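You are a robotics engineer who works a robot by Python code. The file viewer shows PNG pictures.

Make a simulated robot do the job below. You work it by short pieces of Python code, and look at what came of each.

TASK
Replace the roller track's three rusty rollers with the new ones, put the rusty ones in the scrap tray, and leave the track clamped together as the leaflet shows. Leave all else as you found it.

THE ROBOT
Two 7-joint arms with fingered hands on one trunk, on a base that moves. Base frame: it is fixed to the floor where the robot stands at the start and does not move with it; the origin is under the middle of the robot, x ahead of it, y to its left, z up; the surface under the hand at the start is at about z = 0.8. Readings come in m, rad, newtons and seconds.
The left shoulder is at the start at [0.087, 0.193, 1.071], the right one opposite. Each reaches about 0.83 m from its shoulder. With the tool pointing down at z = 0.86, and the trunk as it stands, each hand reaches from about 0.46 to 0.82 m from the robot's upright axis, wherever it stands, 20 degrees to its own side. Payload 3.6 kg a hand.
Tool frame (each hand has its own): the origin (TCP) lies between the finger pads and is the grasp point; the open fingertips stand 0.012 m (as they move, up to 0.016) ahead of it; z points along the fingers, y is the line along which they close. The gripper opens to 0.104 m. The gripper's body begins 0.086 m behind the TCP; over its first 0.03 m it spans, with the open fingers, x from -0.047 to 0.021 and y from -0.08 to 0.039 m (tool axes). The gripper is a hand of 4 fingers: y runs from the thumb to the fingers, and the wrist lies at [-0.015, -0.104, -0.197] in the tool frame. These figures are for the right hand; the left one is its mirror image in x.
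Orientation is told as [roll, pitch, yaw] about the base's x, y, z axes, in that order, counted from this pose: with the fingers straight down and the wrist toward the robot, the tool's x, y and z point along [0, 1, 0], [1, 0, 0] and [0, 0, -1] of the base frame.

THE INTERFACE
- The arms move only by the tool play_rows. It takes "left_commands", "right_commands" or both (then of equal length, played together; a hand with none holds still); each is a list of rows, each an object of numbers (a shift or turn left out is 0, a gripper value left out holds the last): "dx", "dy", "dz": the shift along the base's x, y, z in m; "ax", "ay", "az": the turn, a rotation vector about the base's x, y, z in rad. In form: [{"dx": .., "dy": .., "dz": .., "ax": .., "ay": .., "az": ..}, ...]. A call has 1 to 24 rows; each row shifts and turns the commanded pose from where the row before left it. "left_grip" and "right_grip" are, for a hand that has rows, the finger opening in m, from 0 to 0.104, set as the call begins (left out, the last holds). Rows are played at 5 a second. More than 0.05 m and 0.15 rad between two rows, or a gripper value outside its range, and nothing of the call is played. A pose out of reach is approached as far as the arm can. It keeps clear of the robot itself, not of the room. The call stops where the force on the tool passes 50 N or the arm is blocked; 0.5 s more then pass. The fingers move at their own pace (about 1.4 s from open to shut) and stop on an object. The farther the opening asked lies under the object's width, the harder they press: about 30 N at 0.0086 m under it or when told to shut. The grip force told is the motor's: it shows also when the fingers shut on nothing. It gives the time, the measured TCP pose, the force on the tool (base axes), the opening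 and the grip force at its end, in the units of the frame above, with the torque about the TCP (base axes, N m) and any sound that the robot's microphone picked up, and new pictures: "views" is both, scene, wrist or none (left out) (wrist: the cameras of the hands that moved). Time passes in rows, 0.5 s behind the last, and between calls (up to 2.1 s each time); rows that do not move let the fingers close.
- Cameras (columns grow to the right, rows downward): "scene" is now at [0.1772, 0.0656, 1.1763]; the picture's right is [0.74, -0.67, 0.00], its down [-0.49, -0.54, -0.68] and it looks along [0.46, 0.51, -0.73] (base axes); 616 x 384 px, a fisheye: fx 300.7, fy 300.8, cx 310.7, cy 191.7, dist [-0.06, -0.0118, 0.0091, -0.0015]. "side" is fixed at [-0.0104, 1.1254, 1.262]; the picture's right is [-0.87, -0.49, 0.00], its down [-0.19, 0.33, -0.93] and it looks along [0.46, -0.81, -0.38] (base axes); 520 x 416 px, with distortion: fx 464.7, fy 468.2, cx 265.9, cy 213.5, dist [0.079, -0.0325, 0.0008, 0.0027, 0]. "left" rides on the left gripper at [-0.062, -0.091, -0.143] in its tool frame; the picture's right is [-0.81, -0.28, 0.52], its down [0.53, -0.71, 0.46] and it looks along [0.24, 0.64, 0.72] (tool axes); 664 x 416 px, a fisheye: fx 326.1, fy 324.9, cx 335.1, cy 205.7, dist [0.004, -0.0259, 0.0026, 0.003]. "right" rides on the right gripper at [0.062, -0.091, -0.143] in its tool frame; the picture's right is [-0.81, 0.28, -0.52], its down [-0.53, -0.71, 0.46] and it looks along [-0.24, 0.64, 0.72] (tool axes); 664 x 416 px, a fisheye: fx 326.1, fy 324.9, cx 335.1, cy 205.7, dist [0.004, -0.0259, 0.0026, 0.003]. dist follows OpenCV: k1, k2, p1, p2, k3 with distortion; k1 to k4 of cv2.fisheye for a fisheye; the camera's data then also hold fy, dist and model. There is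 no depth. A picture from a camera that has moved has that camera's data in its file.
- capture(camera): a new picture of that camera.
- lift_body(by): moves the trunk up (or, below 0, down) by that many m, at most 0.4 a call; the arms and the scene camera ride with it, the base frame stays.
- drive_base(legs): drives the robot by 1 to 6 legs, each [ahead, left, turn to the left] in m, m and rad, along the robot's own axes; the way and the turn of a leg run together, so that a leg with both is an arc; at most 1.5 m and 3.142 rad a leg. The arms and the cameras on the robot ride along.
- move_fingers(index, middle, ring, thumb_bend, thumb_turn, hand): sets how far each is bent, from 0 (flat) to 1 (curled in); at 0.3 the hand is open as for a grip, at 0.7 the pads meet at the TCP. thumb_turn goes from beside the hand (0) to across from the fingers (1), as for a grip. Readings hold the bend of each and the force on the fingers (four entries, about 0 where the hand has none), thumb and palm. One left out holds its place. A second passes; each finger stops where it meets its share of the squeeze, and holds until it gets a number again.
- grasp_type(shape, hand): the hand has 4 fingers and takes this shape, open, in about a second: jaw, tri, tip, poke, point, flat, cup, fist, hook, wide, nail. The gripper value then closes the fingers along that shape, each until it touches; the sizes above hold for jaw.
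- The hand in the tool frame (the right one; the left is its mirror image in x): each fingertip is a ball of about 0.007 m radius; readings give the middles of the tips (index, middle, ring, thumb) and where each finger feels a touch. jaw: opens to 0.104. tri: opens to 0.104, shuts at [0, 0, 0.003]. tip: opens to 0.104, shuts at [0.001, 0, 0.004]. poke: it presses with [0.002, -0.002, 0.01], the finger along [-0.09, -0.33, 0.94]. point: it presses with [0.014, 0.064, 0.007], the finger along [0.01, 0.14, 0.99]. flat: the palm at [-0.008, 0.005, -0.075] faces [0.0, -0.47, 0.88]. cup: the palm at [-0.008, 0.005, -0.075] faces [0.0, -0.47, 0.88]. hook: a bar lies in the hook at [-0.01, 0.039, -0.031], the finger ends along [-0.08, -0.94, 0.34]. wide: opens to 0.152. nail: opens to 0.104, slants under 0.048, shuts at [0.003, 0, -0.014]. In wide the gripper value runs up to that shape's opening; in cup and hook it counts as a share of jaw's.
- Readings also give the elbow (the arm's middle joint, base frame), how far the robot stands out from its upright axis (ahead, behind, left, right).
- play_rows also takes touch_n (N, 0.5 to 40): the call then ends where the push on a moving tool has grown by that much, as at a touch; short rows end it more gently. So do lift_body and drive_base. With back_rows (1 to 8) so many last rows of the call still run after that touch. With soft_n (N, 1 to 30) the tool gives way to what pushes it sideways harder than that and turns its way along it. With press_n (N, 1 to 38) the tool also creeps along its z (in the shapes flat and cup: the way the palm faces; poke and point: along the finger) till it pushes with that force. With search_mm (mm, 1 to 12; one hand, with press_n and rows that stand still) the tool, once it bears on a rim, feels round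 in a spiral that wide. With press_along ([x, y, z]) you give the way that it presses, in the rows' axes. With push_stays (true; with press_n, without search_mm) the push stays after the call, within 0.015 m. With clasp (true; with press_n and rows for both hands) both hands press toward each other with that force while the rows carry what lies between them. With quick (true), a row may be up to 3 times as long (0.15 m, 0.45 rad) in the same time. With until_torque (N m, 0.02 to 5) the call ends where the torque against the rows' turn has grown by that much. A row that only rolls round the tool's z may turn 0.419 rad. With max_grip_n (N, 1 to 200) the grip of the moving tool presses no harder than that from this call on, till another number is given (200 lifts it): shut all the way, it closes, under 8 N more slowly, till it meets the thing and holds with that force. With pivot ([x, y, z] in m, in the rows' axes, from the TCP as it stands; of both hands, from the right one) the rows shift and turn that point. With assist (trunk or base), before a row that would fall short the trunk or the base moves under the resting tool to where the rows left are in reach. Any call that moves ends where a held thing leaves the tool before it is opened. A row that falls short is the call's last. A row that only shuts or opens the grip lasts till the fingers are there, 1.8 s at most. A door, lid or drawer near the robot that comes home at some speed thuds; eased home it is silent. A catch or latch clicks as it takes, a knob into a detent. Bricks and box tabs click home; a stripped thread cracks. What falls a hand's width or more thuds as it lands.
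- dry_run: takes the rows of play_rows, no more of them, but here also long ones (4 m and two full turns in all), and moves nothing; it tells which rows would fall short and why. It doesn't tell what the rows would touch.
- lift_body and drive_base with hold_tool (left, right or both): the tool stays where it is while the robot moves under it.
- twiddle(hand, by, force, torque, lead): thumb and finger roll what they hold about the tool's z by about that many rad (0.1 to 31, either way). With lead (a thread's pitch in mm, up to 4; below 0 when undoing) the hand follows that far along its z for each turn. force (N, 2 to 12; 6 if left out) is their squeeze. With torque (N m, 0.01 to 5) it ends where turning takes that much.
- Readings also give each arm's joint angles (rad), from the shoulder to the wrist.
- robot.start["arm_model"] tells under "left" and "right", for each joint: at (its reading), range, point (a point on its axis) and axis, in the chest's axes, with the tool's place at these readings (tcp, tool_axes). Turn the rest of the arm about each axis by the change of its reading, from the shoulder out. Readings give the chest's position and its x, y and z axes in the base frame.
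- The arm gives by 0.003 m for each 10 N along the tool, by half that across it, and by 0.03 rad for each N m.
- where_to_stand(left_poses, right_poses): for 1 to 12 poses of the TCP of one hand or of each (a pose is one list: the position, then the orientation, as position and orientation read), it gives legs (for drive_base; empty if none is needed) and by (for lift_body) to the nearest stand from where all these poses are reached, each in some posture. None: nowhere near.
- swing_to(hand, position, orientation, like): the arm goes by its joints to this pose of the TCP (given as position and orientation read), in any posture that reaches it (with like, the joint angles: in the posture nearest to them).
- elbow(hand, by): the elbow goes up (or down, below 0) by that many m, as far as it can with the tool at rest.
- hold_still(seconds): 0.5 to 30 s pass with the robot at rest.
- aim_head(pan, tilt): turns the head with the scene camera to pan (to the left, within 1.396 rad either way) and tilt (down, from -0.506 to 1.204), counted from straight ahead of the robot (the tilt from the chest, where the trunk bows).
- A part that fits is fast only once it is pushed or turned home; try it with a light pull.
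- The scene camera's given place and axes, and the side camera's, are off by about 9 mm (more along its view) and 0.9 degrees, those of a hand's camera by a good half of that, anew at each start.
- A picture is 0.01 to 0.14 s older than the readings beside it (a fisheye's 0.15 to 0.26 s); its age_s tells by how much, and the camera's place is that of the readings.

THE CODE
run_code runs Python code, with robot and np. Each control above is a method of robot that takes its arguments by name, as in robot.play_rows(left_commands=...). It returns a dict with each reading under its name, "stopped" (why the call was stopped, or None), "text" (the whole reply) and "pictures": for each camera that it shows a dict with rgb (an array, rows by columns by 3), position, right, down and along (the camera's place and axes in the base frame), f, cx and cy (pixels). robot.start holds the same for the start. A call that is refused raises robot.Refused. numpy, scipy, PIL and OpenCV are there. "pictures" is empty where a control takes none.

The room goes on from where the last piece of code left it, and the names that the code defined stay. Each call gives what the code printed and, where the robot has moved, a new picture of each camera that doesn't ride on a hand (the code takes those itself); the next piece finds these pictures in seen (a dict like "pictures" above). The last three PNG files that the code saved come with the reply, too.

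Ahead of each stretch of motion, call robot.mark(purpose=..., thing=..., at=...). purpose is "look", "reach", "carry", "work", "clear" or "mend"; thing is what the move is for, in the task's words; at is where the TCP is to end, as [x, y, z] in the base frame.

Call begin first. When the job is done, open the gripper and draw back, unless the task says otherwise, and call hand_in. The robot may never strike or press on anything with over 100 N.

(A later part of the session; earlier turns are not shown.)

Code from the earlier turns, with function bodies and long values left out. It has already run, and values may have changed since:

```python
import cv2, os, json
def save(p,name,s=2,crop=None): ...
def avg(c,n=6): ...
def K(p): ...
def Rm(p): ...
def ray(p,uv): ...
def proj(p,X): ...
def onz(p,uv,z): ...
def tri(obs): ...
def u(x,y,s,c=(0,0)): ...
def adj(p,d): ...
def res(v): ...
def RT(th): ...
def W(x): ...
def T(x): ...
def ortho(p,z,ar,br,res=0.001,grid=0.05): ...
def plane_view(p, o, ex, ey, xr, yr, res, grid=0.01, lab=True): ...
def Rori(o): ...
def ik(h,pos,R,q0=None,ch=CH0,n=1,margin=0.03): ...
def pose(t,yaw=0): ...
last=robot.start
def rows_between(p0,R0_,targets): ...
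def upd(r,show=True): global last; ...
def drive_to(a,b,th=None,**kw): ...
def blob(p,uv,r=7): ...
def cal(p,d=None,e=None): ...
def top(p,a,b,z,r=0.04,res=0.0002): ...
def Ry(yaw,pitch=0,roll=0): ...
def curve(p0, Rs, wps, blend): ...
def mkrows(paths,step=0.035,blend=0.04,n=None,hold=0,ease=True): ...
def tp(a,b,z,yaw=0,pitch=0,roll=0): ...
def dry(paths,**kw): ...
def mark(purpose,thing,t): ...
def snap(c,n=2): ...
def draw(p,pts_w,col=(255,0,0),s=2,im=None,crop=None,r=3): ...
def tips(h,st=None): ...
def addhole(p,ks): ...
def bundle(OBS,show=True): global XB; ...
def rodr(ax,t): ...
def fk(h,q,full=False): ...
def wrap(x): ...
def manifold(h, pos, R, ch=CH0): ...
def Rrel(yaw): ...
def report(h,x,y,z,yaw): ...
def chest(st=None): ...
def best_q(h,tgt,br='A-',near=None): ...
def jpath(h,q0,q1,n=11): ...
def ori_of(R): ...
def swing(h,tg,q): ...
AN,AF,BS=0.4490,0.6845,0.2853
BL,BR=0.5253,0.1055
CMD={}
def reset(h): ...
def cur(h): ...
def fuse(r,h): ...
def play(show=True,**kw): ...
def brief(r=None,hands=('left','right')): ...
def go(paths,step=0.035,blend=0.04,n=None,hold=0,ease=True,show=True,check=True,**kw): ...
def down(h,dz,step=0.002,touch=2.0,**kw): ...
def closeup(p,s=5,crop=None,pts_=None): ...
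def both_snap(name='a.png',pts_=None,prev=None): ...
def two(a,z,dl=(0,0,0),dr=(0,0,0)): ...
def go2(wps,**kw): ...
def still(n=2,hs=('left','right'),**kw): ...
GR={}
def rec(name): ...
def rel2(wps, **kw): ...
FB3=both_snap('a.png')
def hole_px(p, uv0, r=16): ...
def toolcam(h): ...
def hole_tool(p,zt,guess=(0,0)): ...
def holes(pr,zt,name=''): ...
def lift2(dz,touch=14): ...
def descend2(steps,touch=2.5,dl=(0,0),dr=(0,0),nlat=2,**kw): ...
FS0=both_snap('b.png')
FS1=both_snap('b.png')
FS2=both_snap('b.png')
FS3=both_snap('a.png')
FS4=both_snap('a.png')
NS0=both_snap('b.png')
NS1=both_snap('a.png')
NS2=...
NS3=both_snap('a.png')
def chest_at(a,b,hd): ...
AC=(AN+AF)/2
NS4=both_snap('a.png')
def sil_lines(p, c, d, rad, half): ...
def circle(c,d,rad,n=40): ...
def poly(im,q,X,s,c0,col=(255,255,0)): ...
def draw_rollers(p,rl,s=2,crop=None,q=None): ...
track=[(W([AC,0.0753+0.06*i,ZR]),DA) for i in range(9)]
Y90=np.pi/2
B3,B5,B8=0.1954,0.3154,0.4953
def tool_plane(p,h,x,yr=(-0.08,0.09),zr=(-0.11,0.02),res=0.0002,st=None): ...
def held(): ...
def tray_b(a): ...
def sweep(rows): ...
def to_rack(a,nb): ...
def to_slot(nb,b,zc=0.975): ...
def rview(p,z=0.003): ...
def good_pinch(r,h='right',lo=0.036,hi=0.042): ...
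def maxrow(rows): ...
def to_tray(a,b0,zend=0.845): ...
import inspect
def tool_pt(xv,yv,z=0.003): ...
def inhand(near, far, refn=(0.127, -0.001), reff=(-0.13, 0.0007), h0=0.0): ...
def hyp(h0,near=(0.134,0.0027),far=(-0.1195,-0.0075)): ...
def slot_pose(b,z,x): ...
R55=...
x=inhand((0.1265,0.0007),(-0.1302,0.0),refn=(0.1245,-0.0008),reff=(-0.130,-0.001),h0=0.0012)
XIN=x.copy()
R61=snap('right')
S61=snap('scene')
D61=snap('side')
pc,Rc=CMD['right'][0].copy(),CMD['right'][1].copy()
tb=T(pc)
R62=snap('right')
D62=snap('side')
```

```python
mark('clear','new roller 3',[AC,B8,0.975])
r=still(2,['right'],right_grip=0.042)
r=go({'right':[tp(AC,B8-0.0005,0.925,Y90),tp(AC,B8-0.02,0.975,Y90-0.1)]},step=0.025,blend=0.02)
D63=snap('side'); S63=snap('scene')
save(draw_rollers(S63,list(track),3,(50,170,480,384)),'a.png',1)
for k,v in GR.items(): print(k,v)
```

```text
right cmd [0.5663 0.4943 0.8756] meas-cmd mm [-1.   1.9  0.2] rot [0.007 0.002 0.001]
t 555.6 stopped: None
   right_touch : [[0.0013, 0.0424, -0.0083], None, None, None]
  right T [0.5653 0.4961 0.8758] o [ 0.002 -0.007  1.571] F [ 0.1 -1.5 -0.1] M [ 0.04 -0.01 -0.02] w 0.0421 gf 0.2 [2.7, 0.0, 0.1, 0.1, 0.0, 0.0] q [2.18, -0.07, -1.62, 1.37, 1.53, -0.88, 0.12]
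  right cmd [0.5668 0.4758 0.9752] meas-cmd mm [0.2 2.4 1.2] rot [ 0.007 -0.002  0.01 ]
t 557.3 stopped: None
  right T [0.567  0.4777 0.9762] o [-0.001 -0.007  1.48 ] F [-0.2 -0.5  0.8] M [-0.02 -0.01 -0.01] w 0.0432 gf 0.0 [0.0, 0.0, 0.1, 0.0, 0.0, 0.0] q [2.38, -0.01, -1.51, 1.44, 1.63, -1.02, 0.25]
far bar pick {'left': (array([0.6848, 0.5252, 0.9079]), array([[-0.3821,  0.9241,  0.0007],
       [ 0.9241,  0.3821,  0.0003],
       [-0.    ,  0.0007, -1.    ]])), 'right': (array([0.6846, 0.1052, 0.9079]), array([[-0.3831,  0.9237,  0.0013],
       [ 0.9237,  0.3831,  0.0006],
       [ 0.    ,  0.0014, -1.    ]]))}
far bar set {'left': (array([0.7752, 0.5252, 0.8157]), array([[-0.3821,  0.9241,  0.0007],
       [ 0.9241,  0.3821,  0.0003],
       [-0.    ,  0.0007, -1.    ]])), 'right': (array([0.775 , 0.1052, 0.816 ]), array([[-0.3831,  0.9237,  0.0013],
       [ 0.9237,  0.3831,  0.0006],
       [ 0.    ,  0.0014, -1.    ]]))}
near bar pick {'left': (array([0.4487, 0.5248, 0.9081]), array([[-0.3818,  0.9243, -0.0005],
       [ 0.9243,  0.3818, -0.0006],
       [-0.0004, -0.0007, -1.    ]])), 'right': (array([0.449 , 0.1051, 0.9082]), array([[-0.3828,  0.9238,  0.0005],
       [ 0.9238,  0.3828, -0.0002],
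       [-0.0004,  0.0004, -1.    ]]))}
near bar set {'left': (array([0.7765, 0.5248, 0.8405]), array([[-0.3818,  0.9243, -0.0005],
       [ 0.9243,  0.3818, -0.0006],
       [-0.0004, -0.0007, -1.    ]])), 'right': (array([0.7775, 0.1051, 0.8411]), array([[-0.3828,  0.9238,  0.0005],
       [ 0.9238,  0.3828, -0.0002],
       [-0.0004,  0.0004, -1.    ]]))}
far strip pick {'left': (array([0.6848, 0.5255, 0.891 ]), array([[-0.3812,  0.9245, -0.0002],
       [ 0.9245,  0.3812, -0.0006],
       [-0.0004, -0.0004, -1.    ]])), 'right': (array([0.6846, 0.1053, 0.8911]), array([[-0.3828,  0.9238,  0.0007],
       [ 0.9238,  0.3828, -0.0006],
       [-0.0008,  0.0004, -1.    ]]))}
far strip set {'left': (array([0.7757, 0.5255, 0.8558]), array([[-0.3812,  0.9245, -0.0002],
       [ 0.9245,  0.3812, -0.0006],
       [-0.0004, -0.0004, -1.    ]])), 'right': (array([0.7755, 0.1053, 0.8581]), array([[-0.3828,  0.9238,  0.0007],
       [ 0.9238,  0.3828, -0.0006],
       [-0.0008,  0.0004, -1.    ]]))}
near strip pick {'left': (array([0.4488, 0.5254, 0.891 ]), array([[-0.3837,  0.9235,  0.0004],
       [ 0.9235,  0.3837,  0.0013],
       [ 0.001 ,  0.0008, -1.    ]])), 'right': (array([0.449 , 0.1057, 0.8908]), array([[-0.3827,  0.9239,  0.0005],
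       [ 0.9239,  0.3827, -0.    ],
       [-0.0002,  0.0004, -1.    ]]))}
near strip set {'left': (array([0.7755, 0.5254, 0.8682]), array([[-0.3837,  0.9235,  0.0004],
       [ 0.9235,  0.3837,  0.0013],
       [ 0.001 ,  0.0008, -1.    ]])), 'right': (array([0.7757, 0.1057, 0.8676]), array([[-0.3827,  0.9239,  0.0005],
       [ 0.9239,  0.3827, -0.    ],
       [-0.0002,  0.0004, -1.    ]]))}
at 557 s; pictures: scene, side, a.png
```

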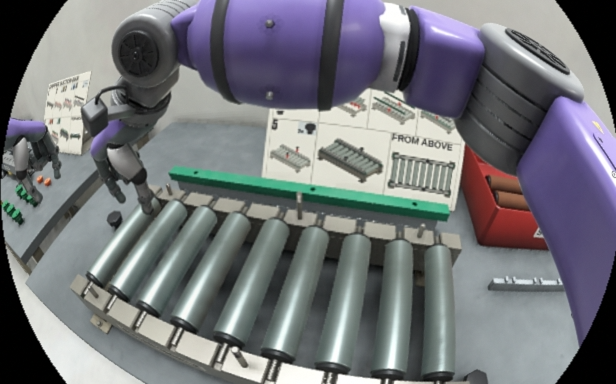

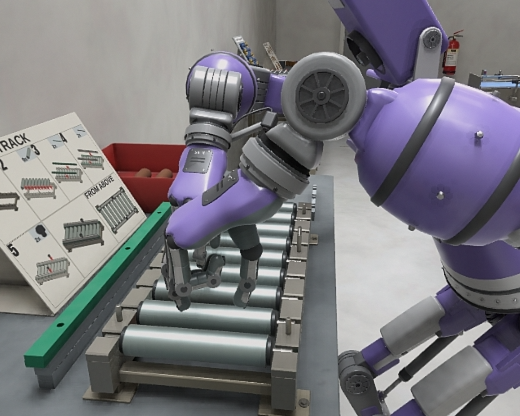

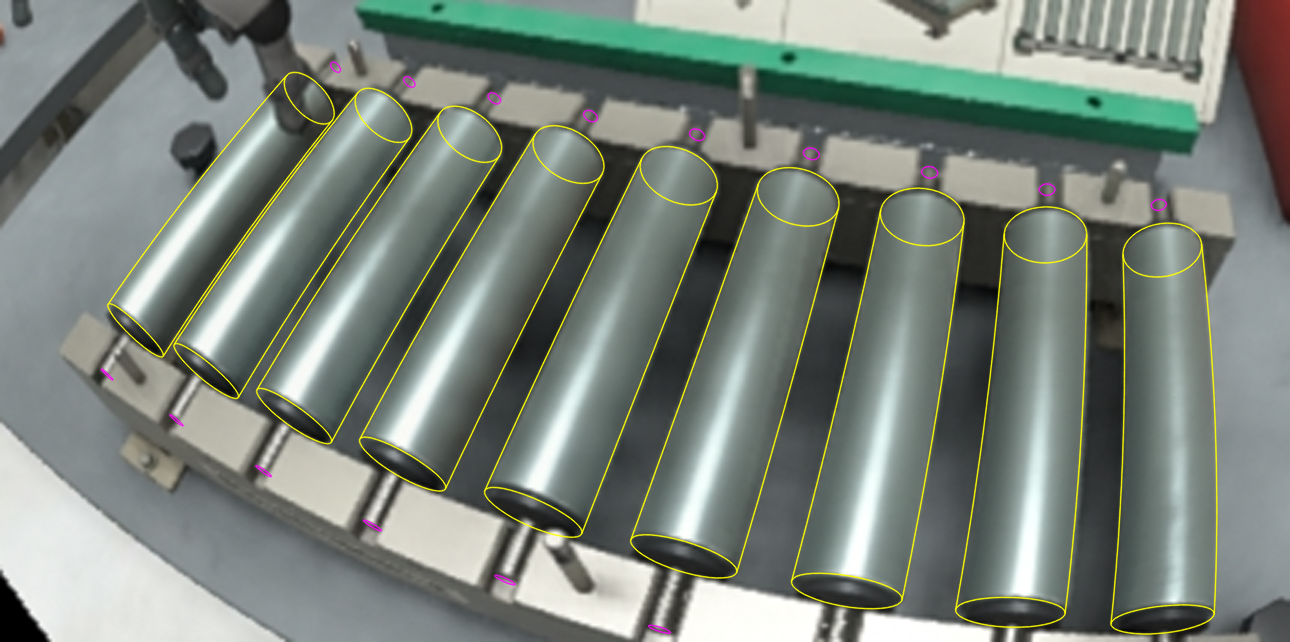

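```python
print(last['chest position'],last['trunk travel left (down, up)'],last['robot x, y, heading'])
print(NS3[0]['state']['chest position'],NS3[0]['state']['robot x, y, heading'],NS3[0]['state']['trunk travel left (down, up)'])
mark('reach','near strip',[0.7756,BR,0.868])
drive_to(0.002,0.318)
reset('left'); reset('right')
print(last['chest position'],last['robot x, y, heading'])
brief()
for nm,pr in (('NS3',NS3),('NS4',NS4),('NS0',NS0),('FB3',FB3)):
    s=pr[0]['state']; print(nm,s['left_joint angles'],s['right_joint angles'],s['left_gripper_width'],s['right_gripper_width'])
```

```text
[0.1498, 0.243, 1.0852] [-0.307, 0.229] [0.096, 0.2013, 0.624]
[-0.0569, 0.3197, 1.0874] [-0.1205, 0.2911, 0.388] [-0.306, 0.23]
t 559.9 stopped: None
  left T [0.4626 0.7224 1.0093] o [-0.001  0.001 -0.008] F [-0.8  0.3  0.1] M [0.02 0.   0.03] w 0.0433 gf 0.0 [0.0, 0.0, 0.0, 0.1, 0.1, 0.0] q [2.35, 1.59, -1.3, 1.99, 1.5, -1.4, 0.4]
  right T [0.4696 0.5461 0.9754] o [-0.001 -0.007  1.249] F [0.8 0.1 0. ] M [-0.03  0.02 -0.02] w 0.0432 gf 0.0 [0.0, 0.0, 0.1, 0.0, 0.0, 0.0] q [2.38, -0.01, -1.52, 1.44, 1.63, -1.02, 0.25]
base T [0.003  0.3223 0.    ] -0.010699081698724133
[-0.0581, 0.3228, 1.0855] [-0.1206, 0.2989, 0.382]
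t 559.9 stopped: None
  left T [0.4626 0.7224 1.0093] o [-0.001  0.001 -0.008] F [-0.8  0.3  0.1] M [0.02 0.   0.03] w 0.0433 gf 0.0 [0.0, 0.0, 0.0, 0.1, 0.1, 0.0] q [2.35, 1.59, -1.3, 1.99, 1.5, -1.4, 0.4]
  right T [0.4696 0.5461 0.9754] o [-0.001 -0.007  1.249] F [0.8 0.1 0. ] M [-0.03  0.02 -0.02] w 0.0432 gf 0.0 [0.0, 0.0, 0.1, 0.0, 0.0, 0.0] q [2.38, -0.01, -1.52, 1.44, 1.63, -1.02, 0.25]
NS3 [2.107, 0.38, -1.452, 0.691, 1.234, -0.979, 0.377] [2.061, 0.374, -1.316, 0.682, -2.004, 1.014, -2.801] 0.0184 0.0176
NS4 [2.107, 0.38, -1.452, 0.689, 1.234, -0.979, 0.377] [2.061, 0.374, -1.316, 0.681, -2.004, 1.014, -2.801] 0.0433 0.0401
NS0 [2.18, 1.255, -1.529, 2.452, 1.005, -1.382, 1.251] [1.991, 1.255, -1.328, 2.449, -2.147, 1.419, -1.934] 0.0415 0.0406
FB3 [2.105, 0.744, -1.742, 1.468, 1.038, -0.922, 0.949] [1.953, 0.787, -1.511, 1.471, -2.176, 0.998, -2.293] 0.0165 0.0149
at 560 s; pictures: scene, side
```

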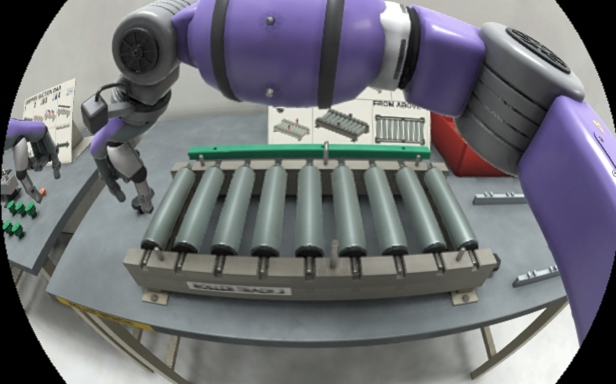

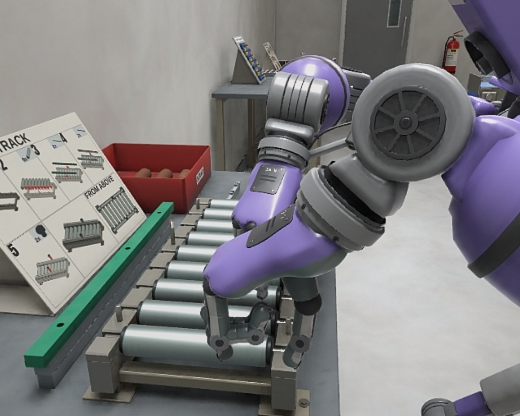

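```python
ASn=0.7756
pl={'left':[tp(0.60,0.66,1.0,0),tp(ASn,0.5254,0.965,0),tp(ASn,0.5254,0.895,0)],
    'right':[tp(0.57,0.26,0.985,0.6),tp(0.72,0.1057,0.975,0.05),tp(ASn,0.1057,0.95,0),tp(ASn,0.1057,0.895,0)]}
rows=mkrows(pl,hold=2)
print({k:(len(v),maxrow(v)) for k,v in rows.items()})
print(robot.dry_run(**rows)['text'][:900])
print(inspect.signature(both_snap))
im=np.vstack([np.hstack([cv2.resize(p['rgb'],None,fx=1,fy=1) for p in pr]) for pr in (NS3,NS4)])
save(im,'a.png',1)
```

```text
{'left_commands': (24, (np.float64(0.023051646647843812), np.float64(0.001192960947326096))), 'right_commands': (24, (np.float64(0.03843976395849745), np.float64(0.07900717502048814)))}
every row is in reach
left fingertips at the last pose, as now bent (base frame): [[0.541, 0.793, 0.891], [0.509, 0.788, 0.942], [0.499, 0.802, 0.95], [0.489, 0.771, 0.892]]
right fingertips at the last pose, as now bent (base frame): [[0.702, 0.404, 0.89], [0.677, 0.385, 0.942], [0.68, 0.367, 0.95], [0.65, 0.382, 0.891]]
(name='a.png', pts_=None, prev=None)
at 560 s; pictures: scene, side, a.png
```

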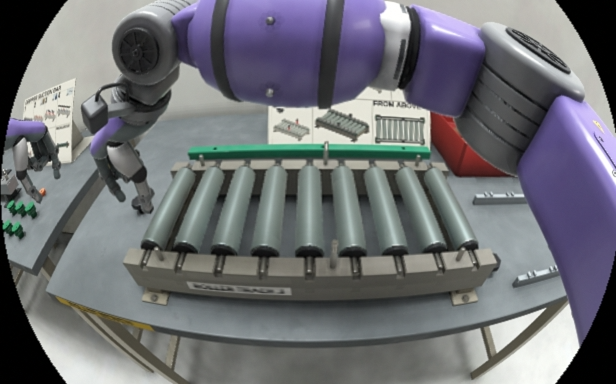

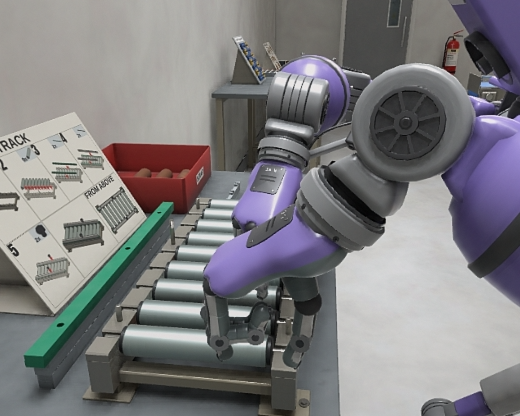

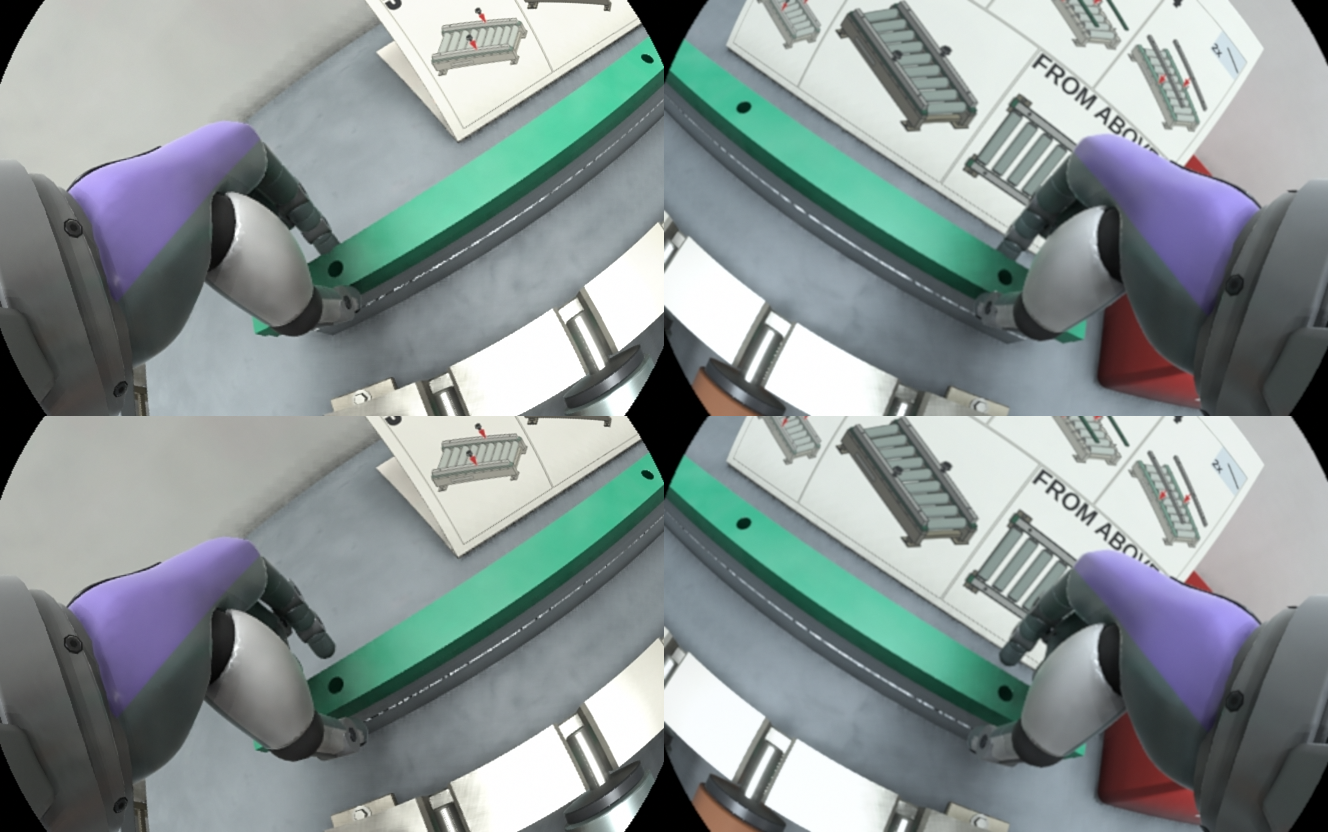

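```python
pl['left'][-1]=tp(ASn,0.5254,0.888,0); pl['right'][-1]=tp(ASn,0.1057,0.888,0)
r=go(pl,hold=2,left_grip=0.042,right_grip=0.042)
NS5=both_snap('a.png')
print(holes(NS5,0.020,'now')); print(holes(NS4,0.0,'set'))
```

```text
left cmd [0.7756 0.5254 0.8875] meas-cmd mm [ 0.   0.1 -0.9] rot [-0.002  0.004 -0.001]
  right cmd [0.7751 0.1049 0.888 ] meas-cmd mm [-1.1 -1.5  0. ] rot [ 0.002 -0.002 -0.001]
t 564.7 stopped: None
  left T [0.7756 0.5255 0.8871] o [-0.002  0.004 -0.001] F [ 0.3  0.2 -0.4] M [0.03 0.01 0.03] w 0.0433 gf 0.1 [0.0, 0.1, 0.1, 0.0, 0.0, 0.0] q [2.13, 0.38, -1.42, 0.7, 1.23, -1.03, 0.36]
  right T [0.7745 0.1042 0.888 ] o [ 0.002 -0.002 -0.001] F [-0.2  0.  -0.2] M [ 0.    0.01 -0.01] w 0.0432 gf 0.0 [0.0, 0.0, 0.0, 0.0, 0.0, 0.1] q [2.19, 0.38, -1.61, 0.67, 1.4, -0.96, 0.35]
now L ab mm [-2.9 -2. ] px [351.6 278.3] size [13.4 16.1] | R ab mm [-0.4  0.8] px [320.4 284.1] size [12.4 15.1] |
[array([-0.0029, -0.002 ]), array([-0.0004,  0.0008])]
set L ab mm [-3.8 -2.7] px [335.4 268.9] size [13.9 17.5] | R ab mm [-0.8 -1.5] px [340.8 277.1] size [12.9 16.5] |
[array([-0.0038, -0.0027]), array([-0.0008, -0.0015])]
at 565 s; pictures: scene, side, a.png
```

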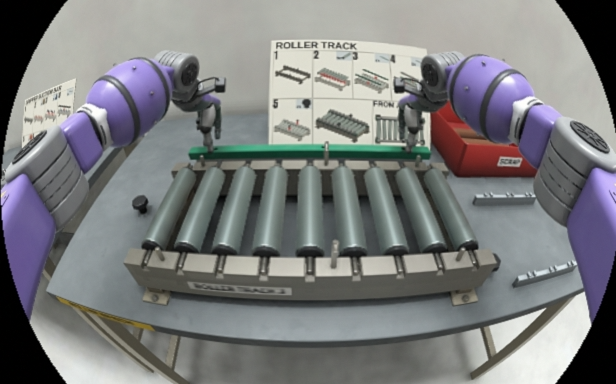

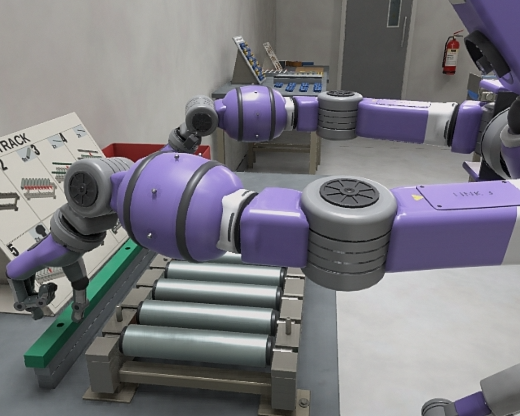

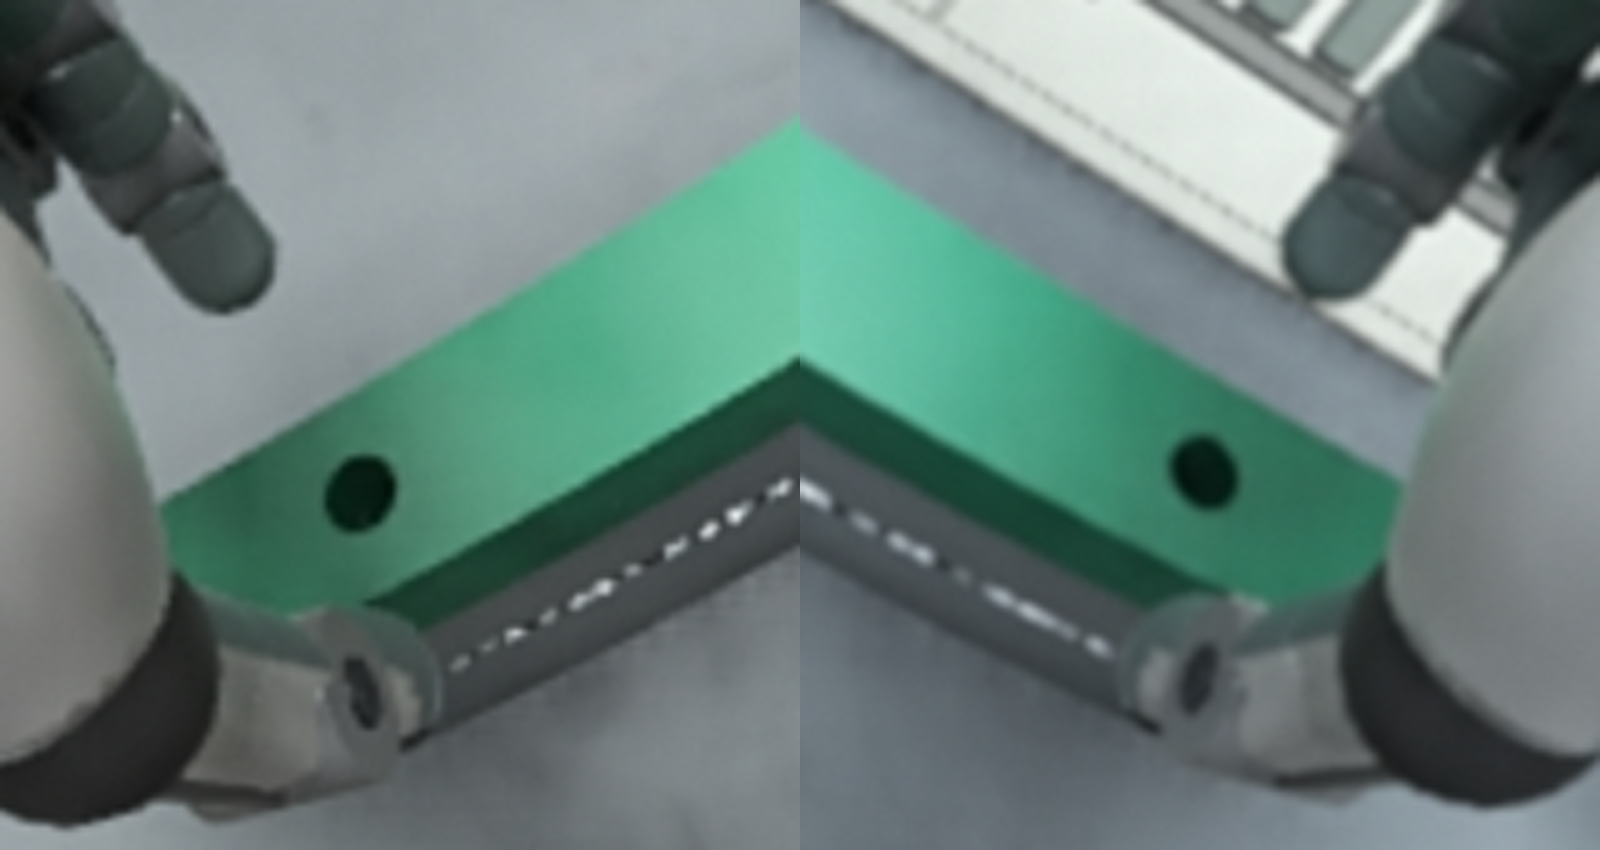

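```python
for nm,pr in (('NS0',NS0),('NS1',NS1),('NS2',NS2),('NS3',NS3),('FS0',FS0),('FS1',FS1),('FS2',FS2),('FS3',FS3),('FS4',FS4)):
    try: holes(pr,0.0,nm)
    except Exception as e: print(nm,e)
r=go({'left':[tp(0.7748,0.5252,0.8682,0)],'right':[tp(0.7752,0.1058,0.8678,0)]},step=0.004,ease=False,touch_n=2.5)
if not r['stopped']:
    NS6=both_snap('b.png'); holes(NS6,0.0,'open')
    r=still(3,left_grip=0.0,right_grip=0.0,max_grip_n=12)
    NS7=both_snap('a.png',prev=NS1); holes(NS7,0.0,'closed')
```

```text
NS0 L ab mm [-1.7 -2. ] px [333.4 266.3] size [17.8 21.9] | R ab mm [-1.  -1.7] px [341.  277.6] size [18.5 20.5] |
NS1 L ab mm [-1.5 -1.5] px [332.5 266.5] size [18.8 20.9] | R ab mm [ 0.8 -1.7] px [341.7 274.9] size [15.1 19. ] |
NS2 L ab mm [-2.5 -2.1] px [333.9 267.3] size [10.  16.4] | R ab mm [ 0.5 -1.6] px [341.6 275.3] size [10.2 16.6] |
NS3 L ab mm [-3.5 -2.6] px [335.1 268.5] size [13.7 17.5] | R ab mm [-0.7 -1.4] px [340.6 276.8] size [12.8 16.4] |
FS0 L ab mm [-2.1 -3.3] px [335.6 265.7] size [18.  20.3] | R ab mm [-1.6 -1.4] px [340.2 278.2] size [18.  18.4] |
FS1 L ab mm [-1.2 -2.2] px [333.4 265.4] size [18.4 21.3] | R ab mm [ 0.6 -3.3] px [343.9 276.4] size [17.1 20.9] |
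FS2 L ab mm [-2.3 -3.2] px [335.5 266.1] size [11.7 18.7] | R ab mm [ 0.6 -1.3] px [341.2 274.8] size [ 9.8 16.2] |
FS3 L ab mm [-2.7 -3.5] px [336.  266.5] size [13.9 17.5] | R ab mm [-0.5 -1.5] px [340.9 276.7] size [13.1 16.5] |
FS4 L ab mm [-2.5 -3.3] px [335.8 266.3] size [14.  17.4] | R ab mm [-0.1 -2.2] px [342.1 276.7] size [10.5 17.8] |
  left cmd [0.7744 0.525  0.8683] meas-cmd mm [-1.2 -0.5  0.4] rot [-0.003  0.006 -0.002]
  right cmd [0.7753 0.1054 0.8676] meas-cmd mm [ 0.2 -1.2 -0.5] rot [ 0.001 -0.002 -0.001]
t 566.3 stopped: None
  left T [0.7736 0.5247 0.8686] o [-0.003  0.006 -0.002] F [-0.8  0.1  1.2] M [ 0.02  0.   -0.05] w 0.0433 gf 0.1 [0.1, 0.1, 0.0, 0.0, 0.0, 0.0] q [2.1, 0.39, -1.42, 0.71, 1.22, -1.0, 0.38]
  right T [0.7754 0.1046 0.8673] o [ 0.001 -0.002 -0.001] F [ 0.   0.3 -0.6] M [-0.01  0.03 -0.02] w 0.0432 gf 0.1 [0.0, 0.0, 0.0, 0.1, 0.1, 0.1] q [2.18, 0.38, -1.68, 0.66, 1.45, -0.9, 0.36]
open L ab mm [-4.  -2.8] px [335.8 269.1] size [13.8 17.2] | R ab mm [-2.1  1.3] px [336.1 276.7] size [12.8 16.3] |
  left cmd [0.7744 0.525  0.8683] meas-cmd mm [-0.8 -0.1  0.5] rot [-0.001  0.002  0.001]
  right cmd [0.7753 0.1054 0.8676] meas-cmd mm [-0.  -0.8 -0. ] rot [ 0.001 -0.001 -0.   ]
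t 568.6 stopped: None
   left_touch : [[0.0003, 0.0141, 0.0029], None, None, [0.0002, -0.0118, 0.003]]
   right_touch : [[0.0011, 0.0141, 0.0042], None, None, [0.0006, -0.0113, 0.0026]]
  left T [0.7736 0.5249 0.8688] o [-0.002  0.004  0.   ] F [-0.1  0.   0.1] M [-0.01  0.   -0.01] w 0.0245 gf 12.0 [10.4, 0.1, 0.0, 0.2, 10.5, 0.0] q [2.1, 0.39, -1.42, 0.71, 1.22, -1.0, 0.38]
  right T [0.7752 0.1046 0.8676] o [ 0.001 -0.002 -0.001] F [-0.1 -0.1  0.2] M [ 0.02 -0.03  0.  ] w 0.0199 gf 12.2 [11.2, 0.0, 0.0, 0.0, 11.3, 0.0] q [2.18, 0.38, -1.68, 0.66, 1.45, -0.9, 0.36]
closed L ab mm [-1.7 -1.6] px [332.8 266.6] size [13.8 17.3] | R ab mm [0.3 1.1] px [337.6 273.3] size [12.6 16.7] |
at 569 s; pictures: scene, side, b.png, a.png
```

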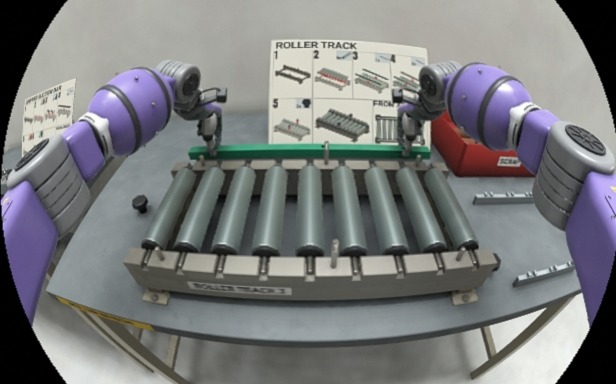

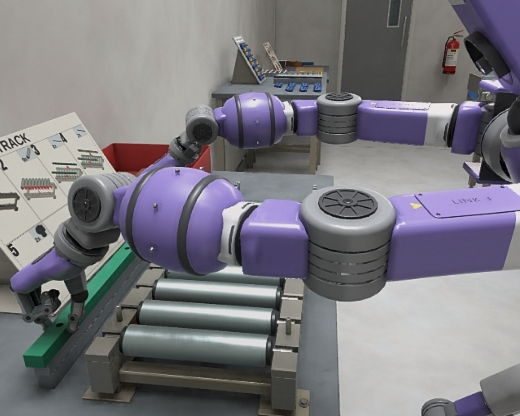

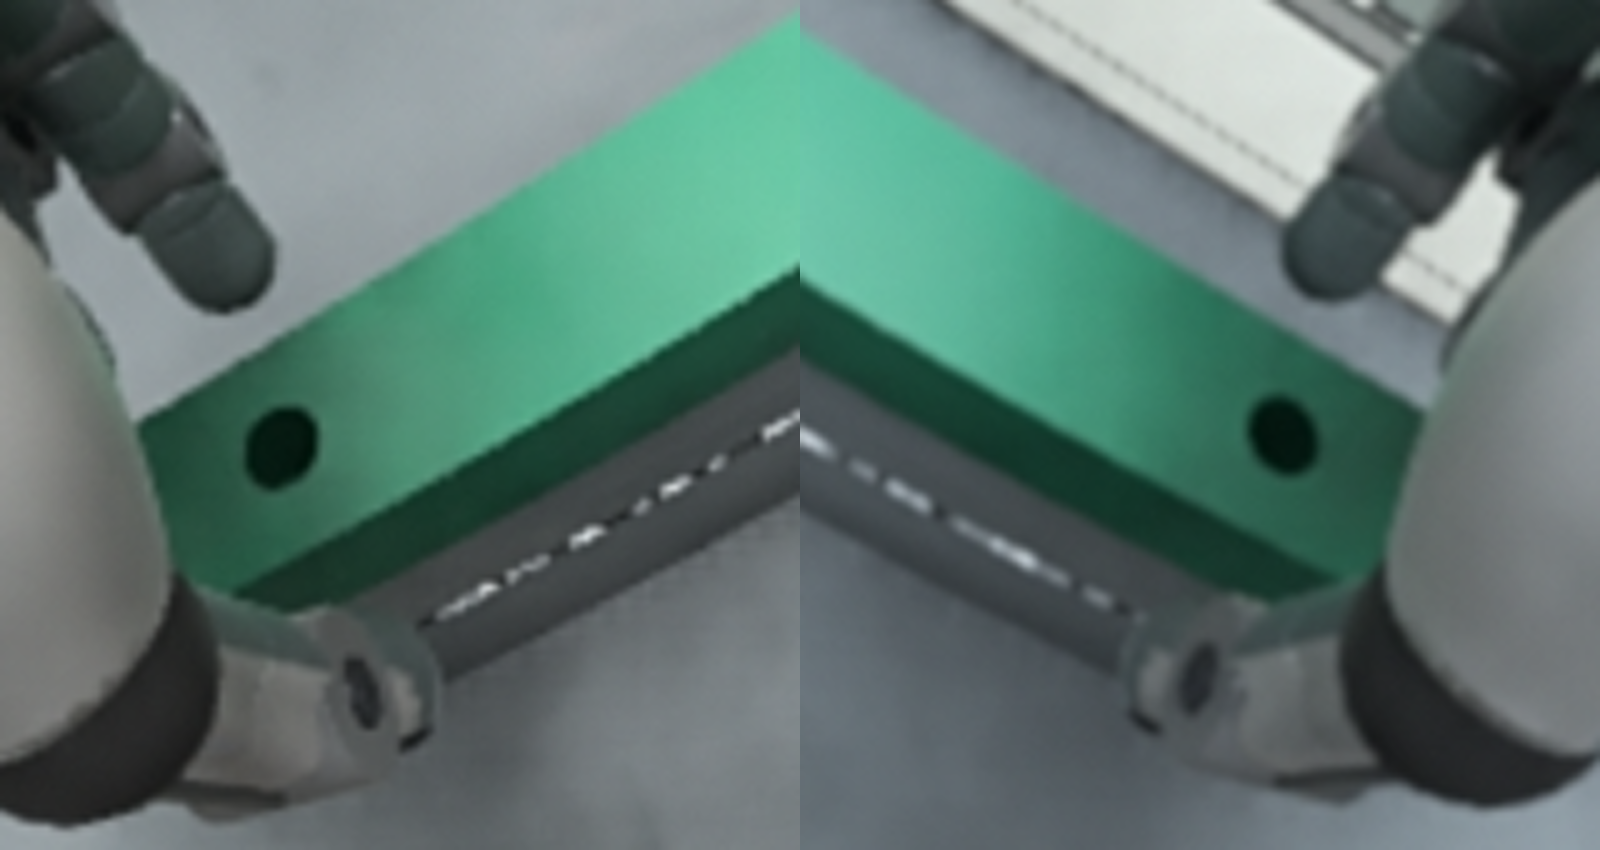

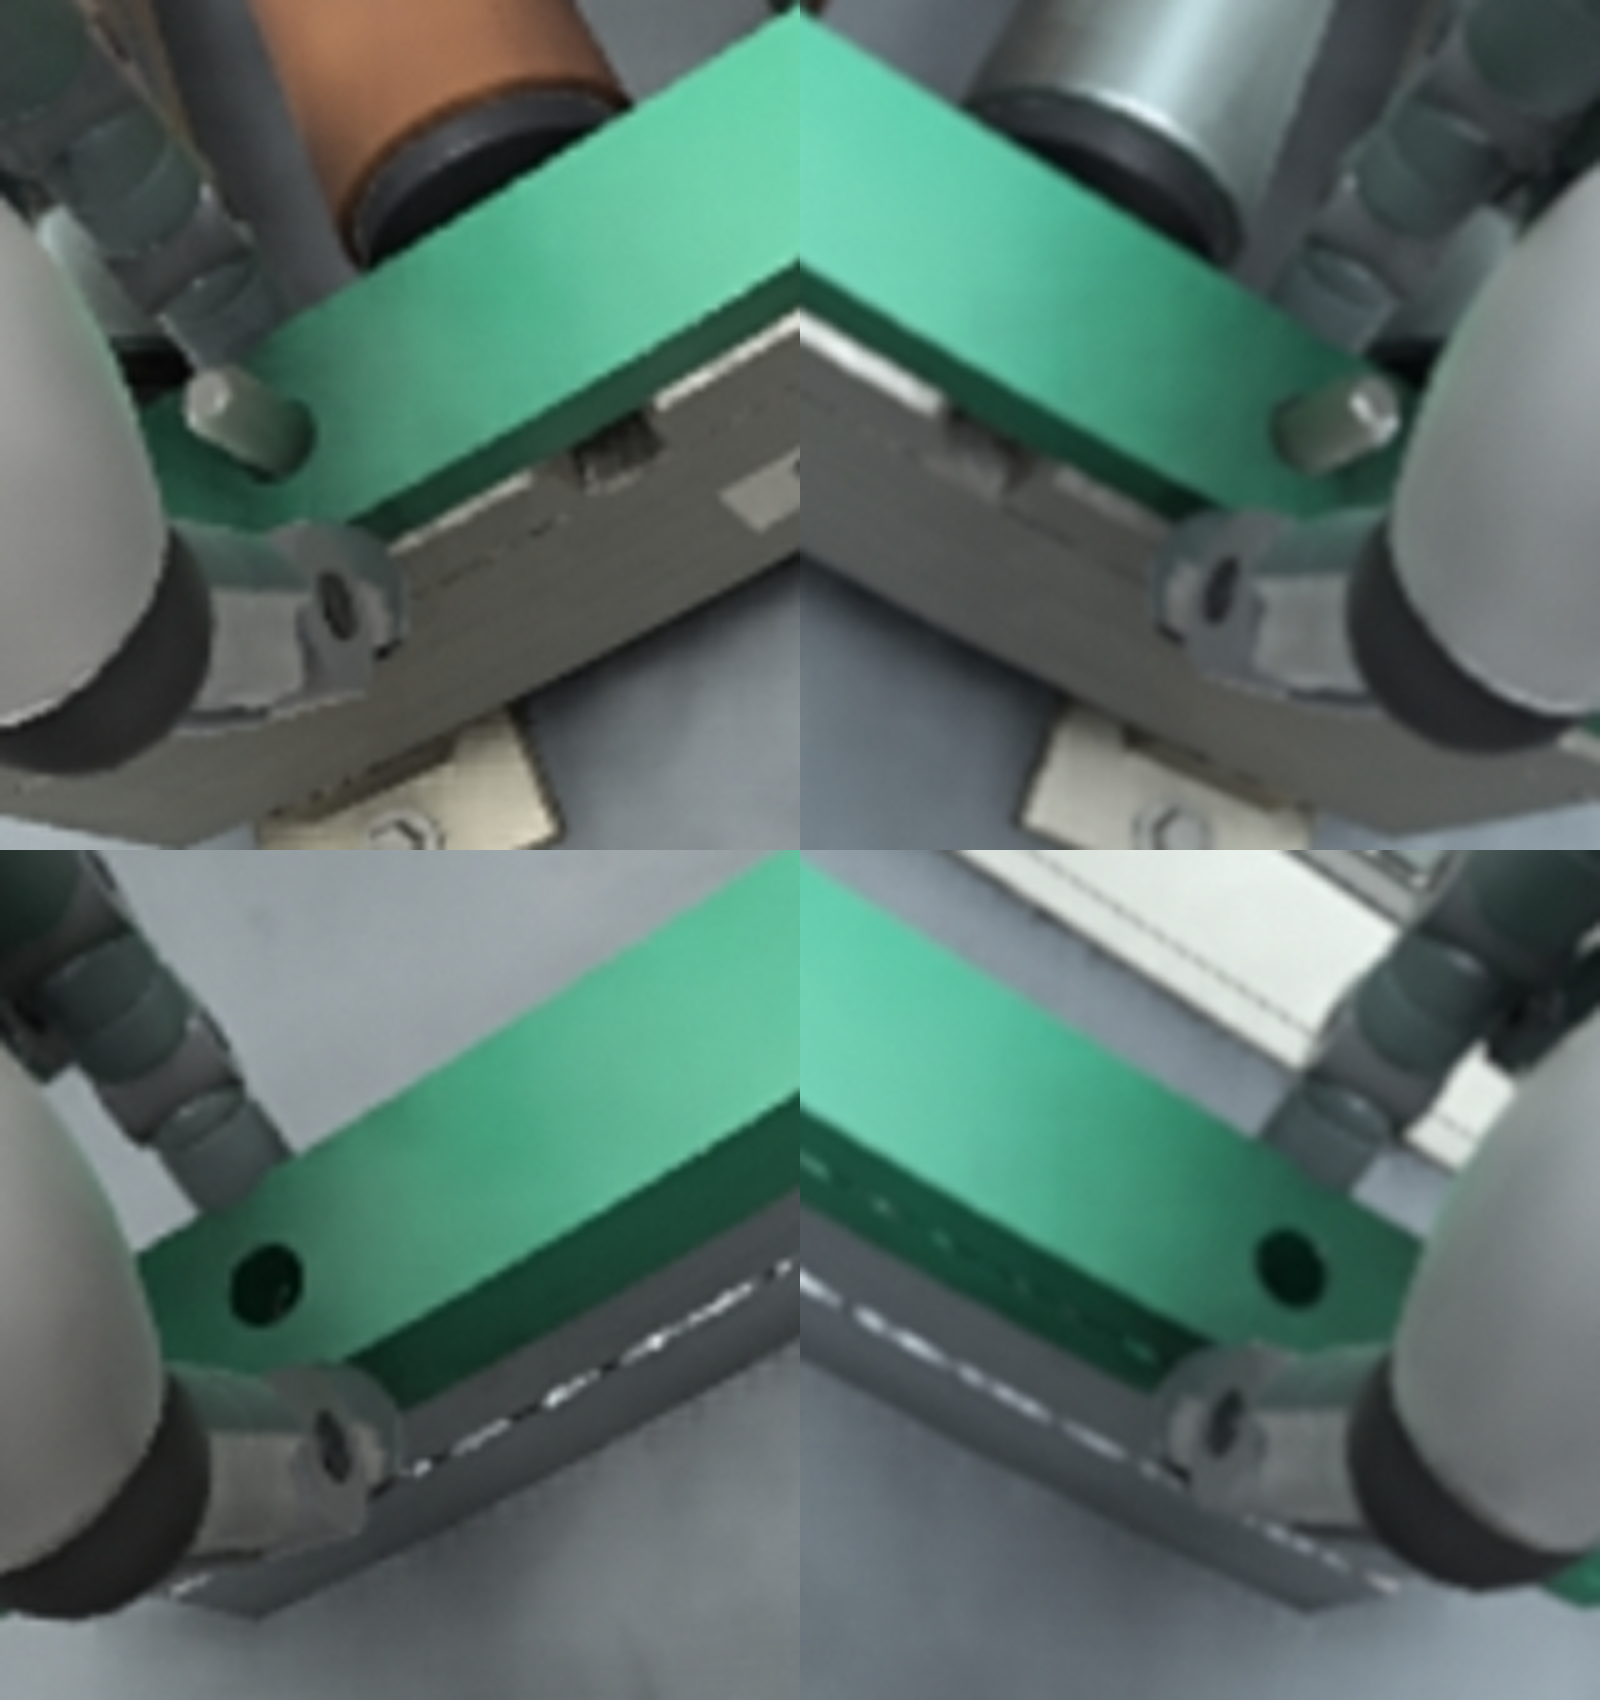

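```python
mark('carry','near strip',[AN,BR,0.891])
print([T(np.array(NS2[0]['state'][h+'_position'])).round(4) for h in ('left','right')])
r=lift2([0.004,0.008,0.012])
if not r['stopped']:
    pl={'left':[tp(0.7744,0.525,0.965,0),tp(AN,0.525,0.972,0),tp(AN,0.525,0.954,0)],
        'right':[tp(0.7753,0.1054,0.965,0),tp(AN,0.1054,0.972,0),tp(AN,0.1054,0.954,0)]}
    rows=mkrows(pl,step=0.028,blend=0.025,hold=2); print({k:(len(v),maxrow(v)) for k,v in rows.items()})
    NS8=both_snap('b.png'); holes(NS8,0.0,'lifted')
    print(robot.dry_run(**rows)['text'][:200])
```

```text
[array([0.448 , 0.5248, 0.9547]), array([0.4492, 0.1046, 0.9525])]
  left cmd [0.7744 0.525  0.8923] meas-cmd mm [-0.2 -0.9 -0.2] rot [-0.001  0.002  0.001]
  right cmd [0.7753 0.1054 0.8916] meas-cmd mm [ 0.3 -0.4  1.7] rot [ 0.002  0.002 -0.001]
t 570.0 stopped: None
   left_touch : [[0.0004, 0.0148, 0.0034], None, None, [-0.0003, -0.012, 0.0033]]
   right_touch : [[0.0013, 0.0143, 0.0032], None, None, [-0.0004, -0.0125, 0.0029]]
  left T [0.7742 0.5241 0.8921] o [-0.002  0.004  0.   ] F [0.4 1.  0.2] M [0.02 0.   0.01] w 0.0245 gf 12.4 [10.5, 0.1, 0.0, 0.0, 10.4, 0.0] q [2.14, 0.39, -1.4, 0.7, 1.22, -1.04, 0.36]
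  right T [0.7755 0.105  0.8933] o [ 0.002  0.001 -0.002] F [-0.5  0.1 -1. ] M [ 0.03  0.02 -0.01] w 0.0199 gf 12.1 [11.2, 0.1, 0.0, 0.0, 11.1, 0.0] q [2.22, 0.37, -1.66, 0.66, 1.45, -0.95, 0.34]
{'left_commands': (22, (np.float64(0.02390865034086219), np.float64(0.0008153826760271796))), 'right_commands': (22, (np.float64(0.02400527851915814), np.float64(0.00027476554957034063)))}
lifted L ab mm [-0.7 -1.4] px [331.9 265.3] size [10.6 17.2] | R ab mm [ 0.7 -0.1] px [339.5 273.7] size [ 9.3 15.5] |
every row is in reach
left fingertips at the last pose, as now bent (base frame): [[0.231, 0.664, 0.951], [0.208, 0.663, 1.012], [0.2, 0.678, 1.019], [0.198, 0.651, 0.951]]
right fingertips at the las
at 570 s; pictures: scene, side, b.png
```

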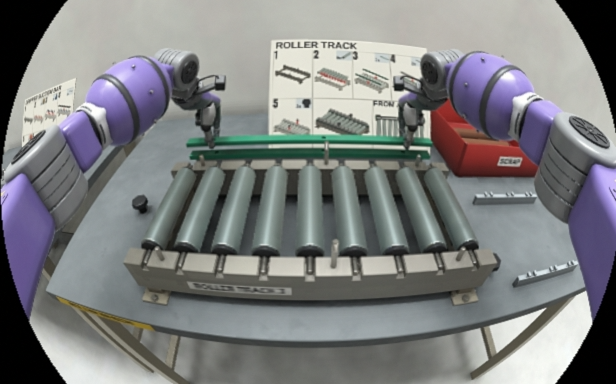

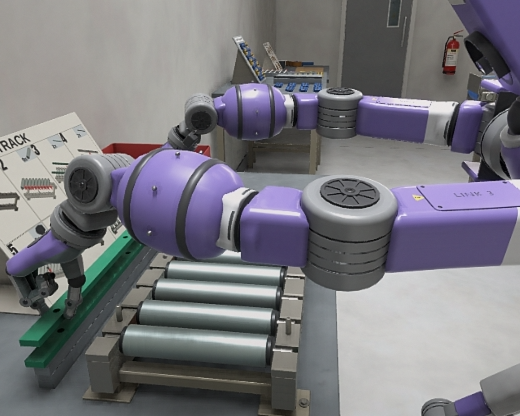

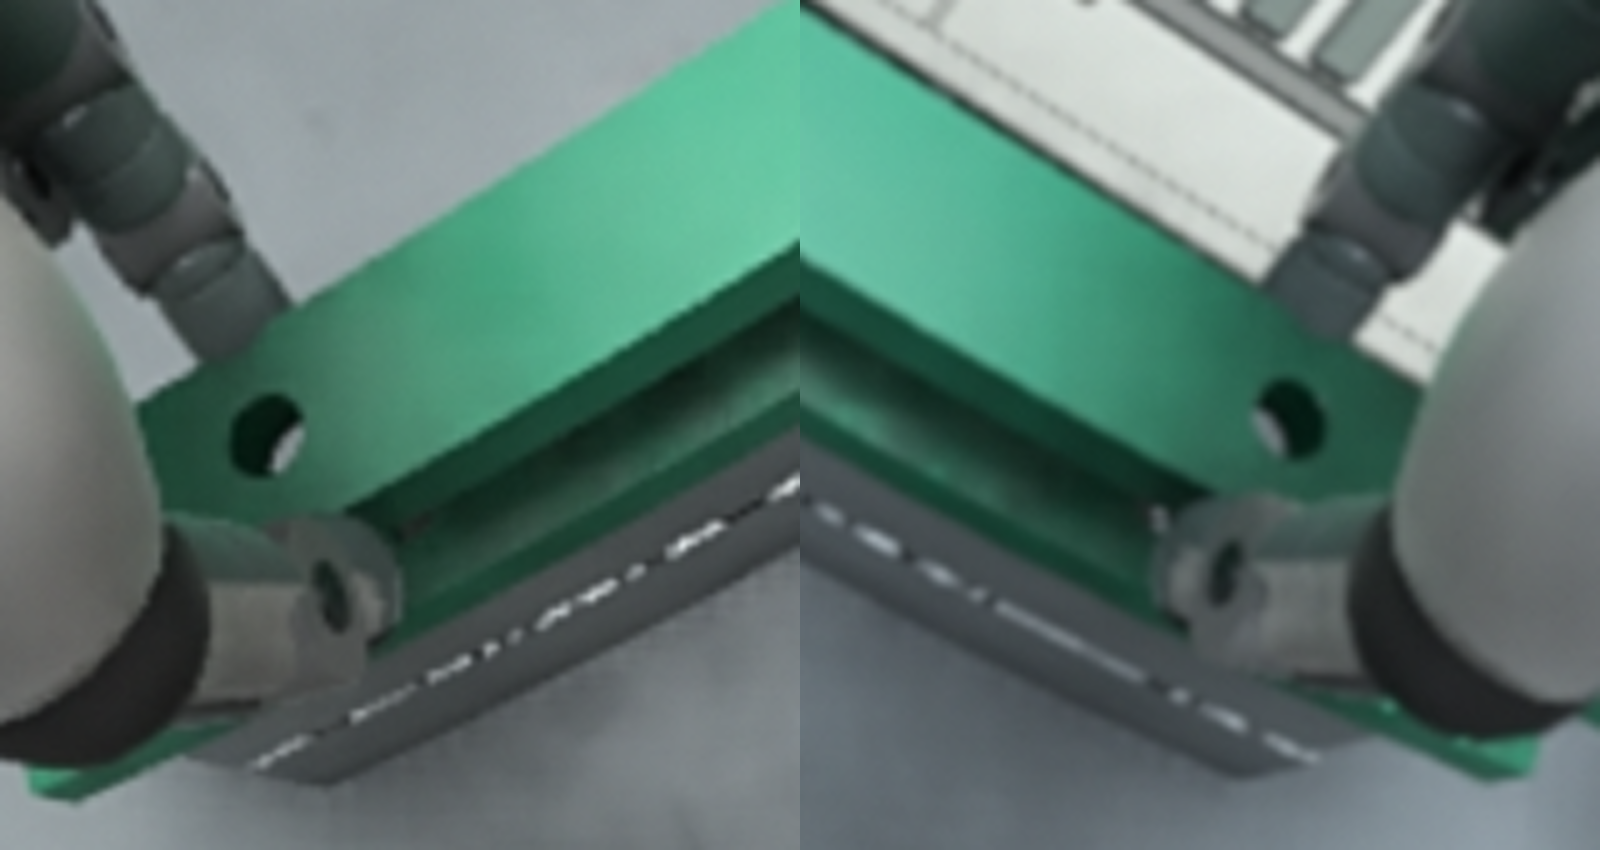

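```python
pl={'left':[tp(0.7744,0.525,0.965,0),tp(0.447,0.5242,0.972,0),tp(0.447,0.5242,0.954,0)],
    'right':[tp(0.7753,0.1054,0.965,0),tp(0.4488,0.1046,0.972,0),tp(0.4488,0.1046,0.954,0)]}
r=go(pl,step=0.028,blend=0.025,hold=2)
NS9=both_snap('a.png',prev=NS2); holes(NS9,0.0,'hover')
S64=snap('scene'); save(S64,'b.png',5,(230,180,430,300))
im=np.vstack([np.hstack([p['rgb'] for p in pr]) for pr in (NS2,NS9)]); save(im,'c.png',1)
```

```text
left cmd [0.447  0.5242 0.954 ] meas-cmd mm [ 0.4  1.6 -0.3] rot [ 0.003 -0.    -0.001]
  right cmd [0.4488 0.1046 0.954 ] meas-cmd mm [0.4 0.  0. ] rot [ 0.     0.003 -0.002]
t 574.6 stopped: None
   left_touch : [[0.0001, 0.0143, 0.0031], None, None, [0.0004, -0.0123, 0.0029]]
   right_touch : [[0.0017, 0.0139, 0.0041], None, None, [0.0008, -0.0123, 0.0027]]
  left T [0.4474 0.5258 0.9537] o [ 0.003  0.    -0.001] F [ 0.1  0.9 -0.6] M [-0.02  0.01  0.01] w 0.0244 gf 11.5 [10.5, 0.1, 0.0, 0.1, 10.4, 0.0] q [2.28, 1.23, -1.38, 2.42, 1.23, -1.51, 1.2]
  right T [0.4492 0.1046 0.954 ] o [ 0.     0.003 -0.002] F [-0.2 -0.7 -0.8] M [-0.02  0.03  0.03] w 0.0199 gf 11.5 [10.8, 0.1, 0.0, 0.0, 10.8, 0.0] q [2.58, 1.25, -1.7, 2.4, 1.26, -1.39, 1.18]
hover L ab mm [-0.9 -0.7] px [330.9 266.3] size [11.  18.6] | R ab mm [1.1 0. ] px [339.4 273.1] size [ 9.2 15.6] |
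at 575 s; pictures: scene, side, a.png, b.png, c.png
```

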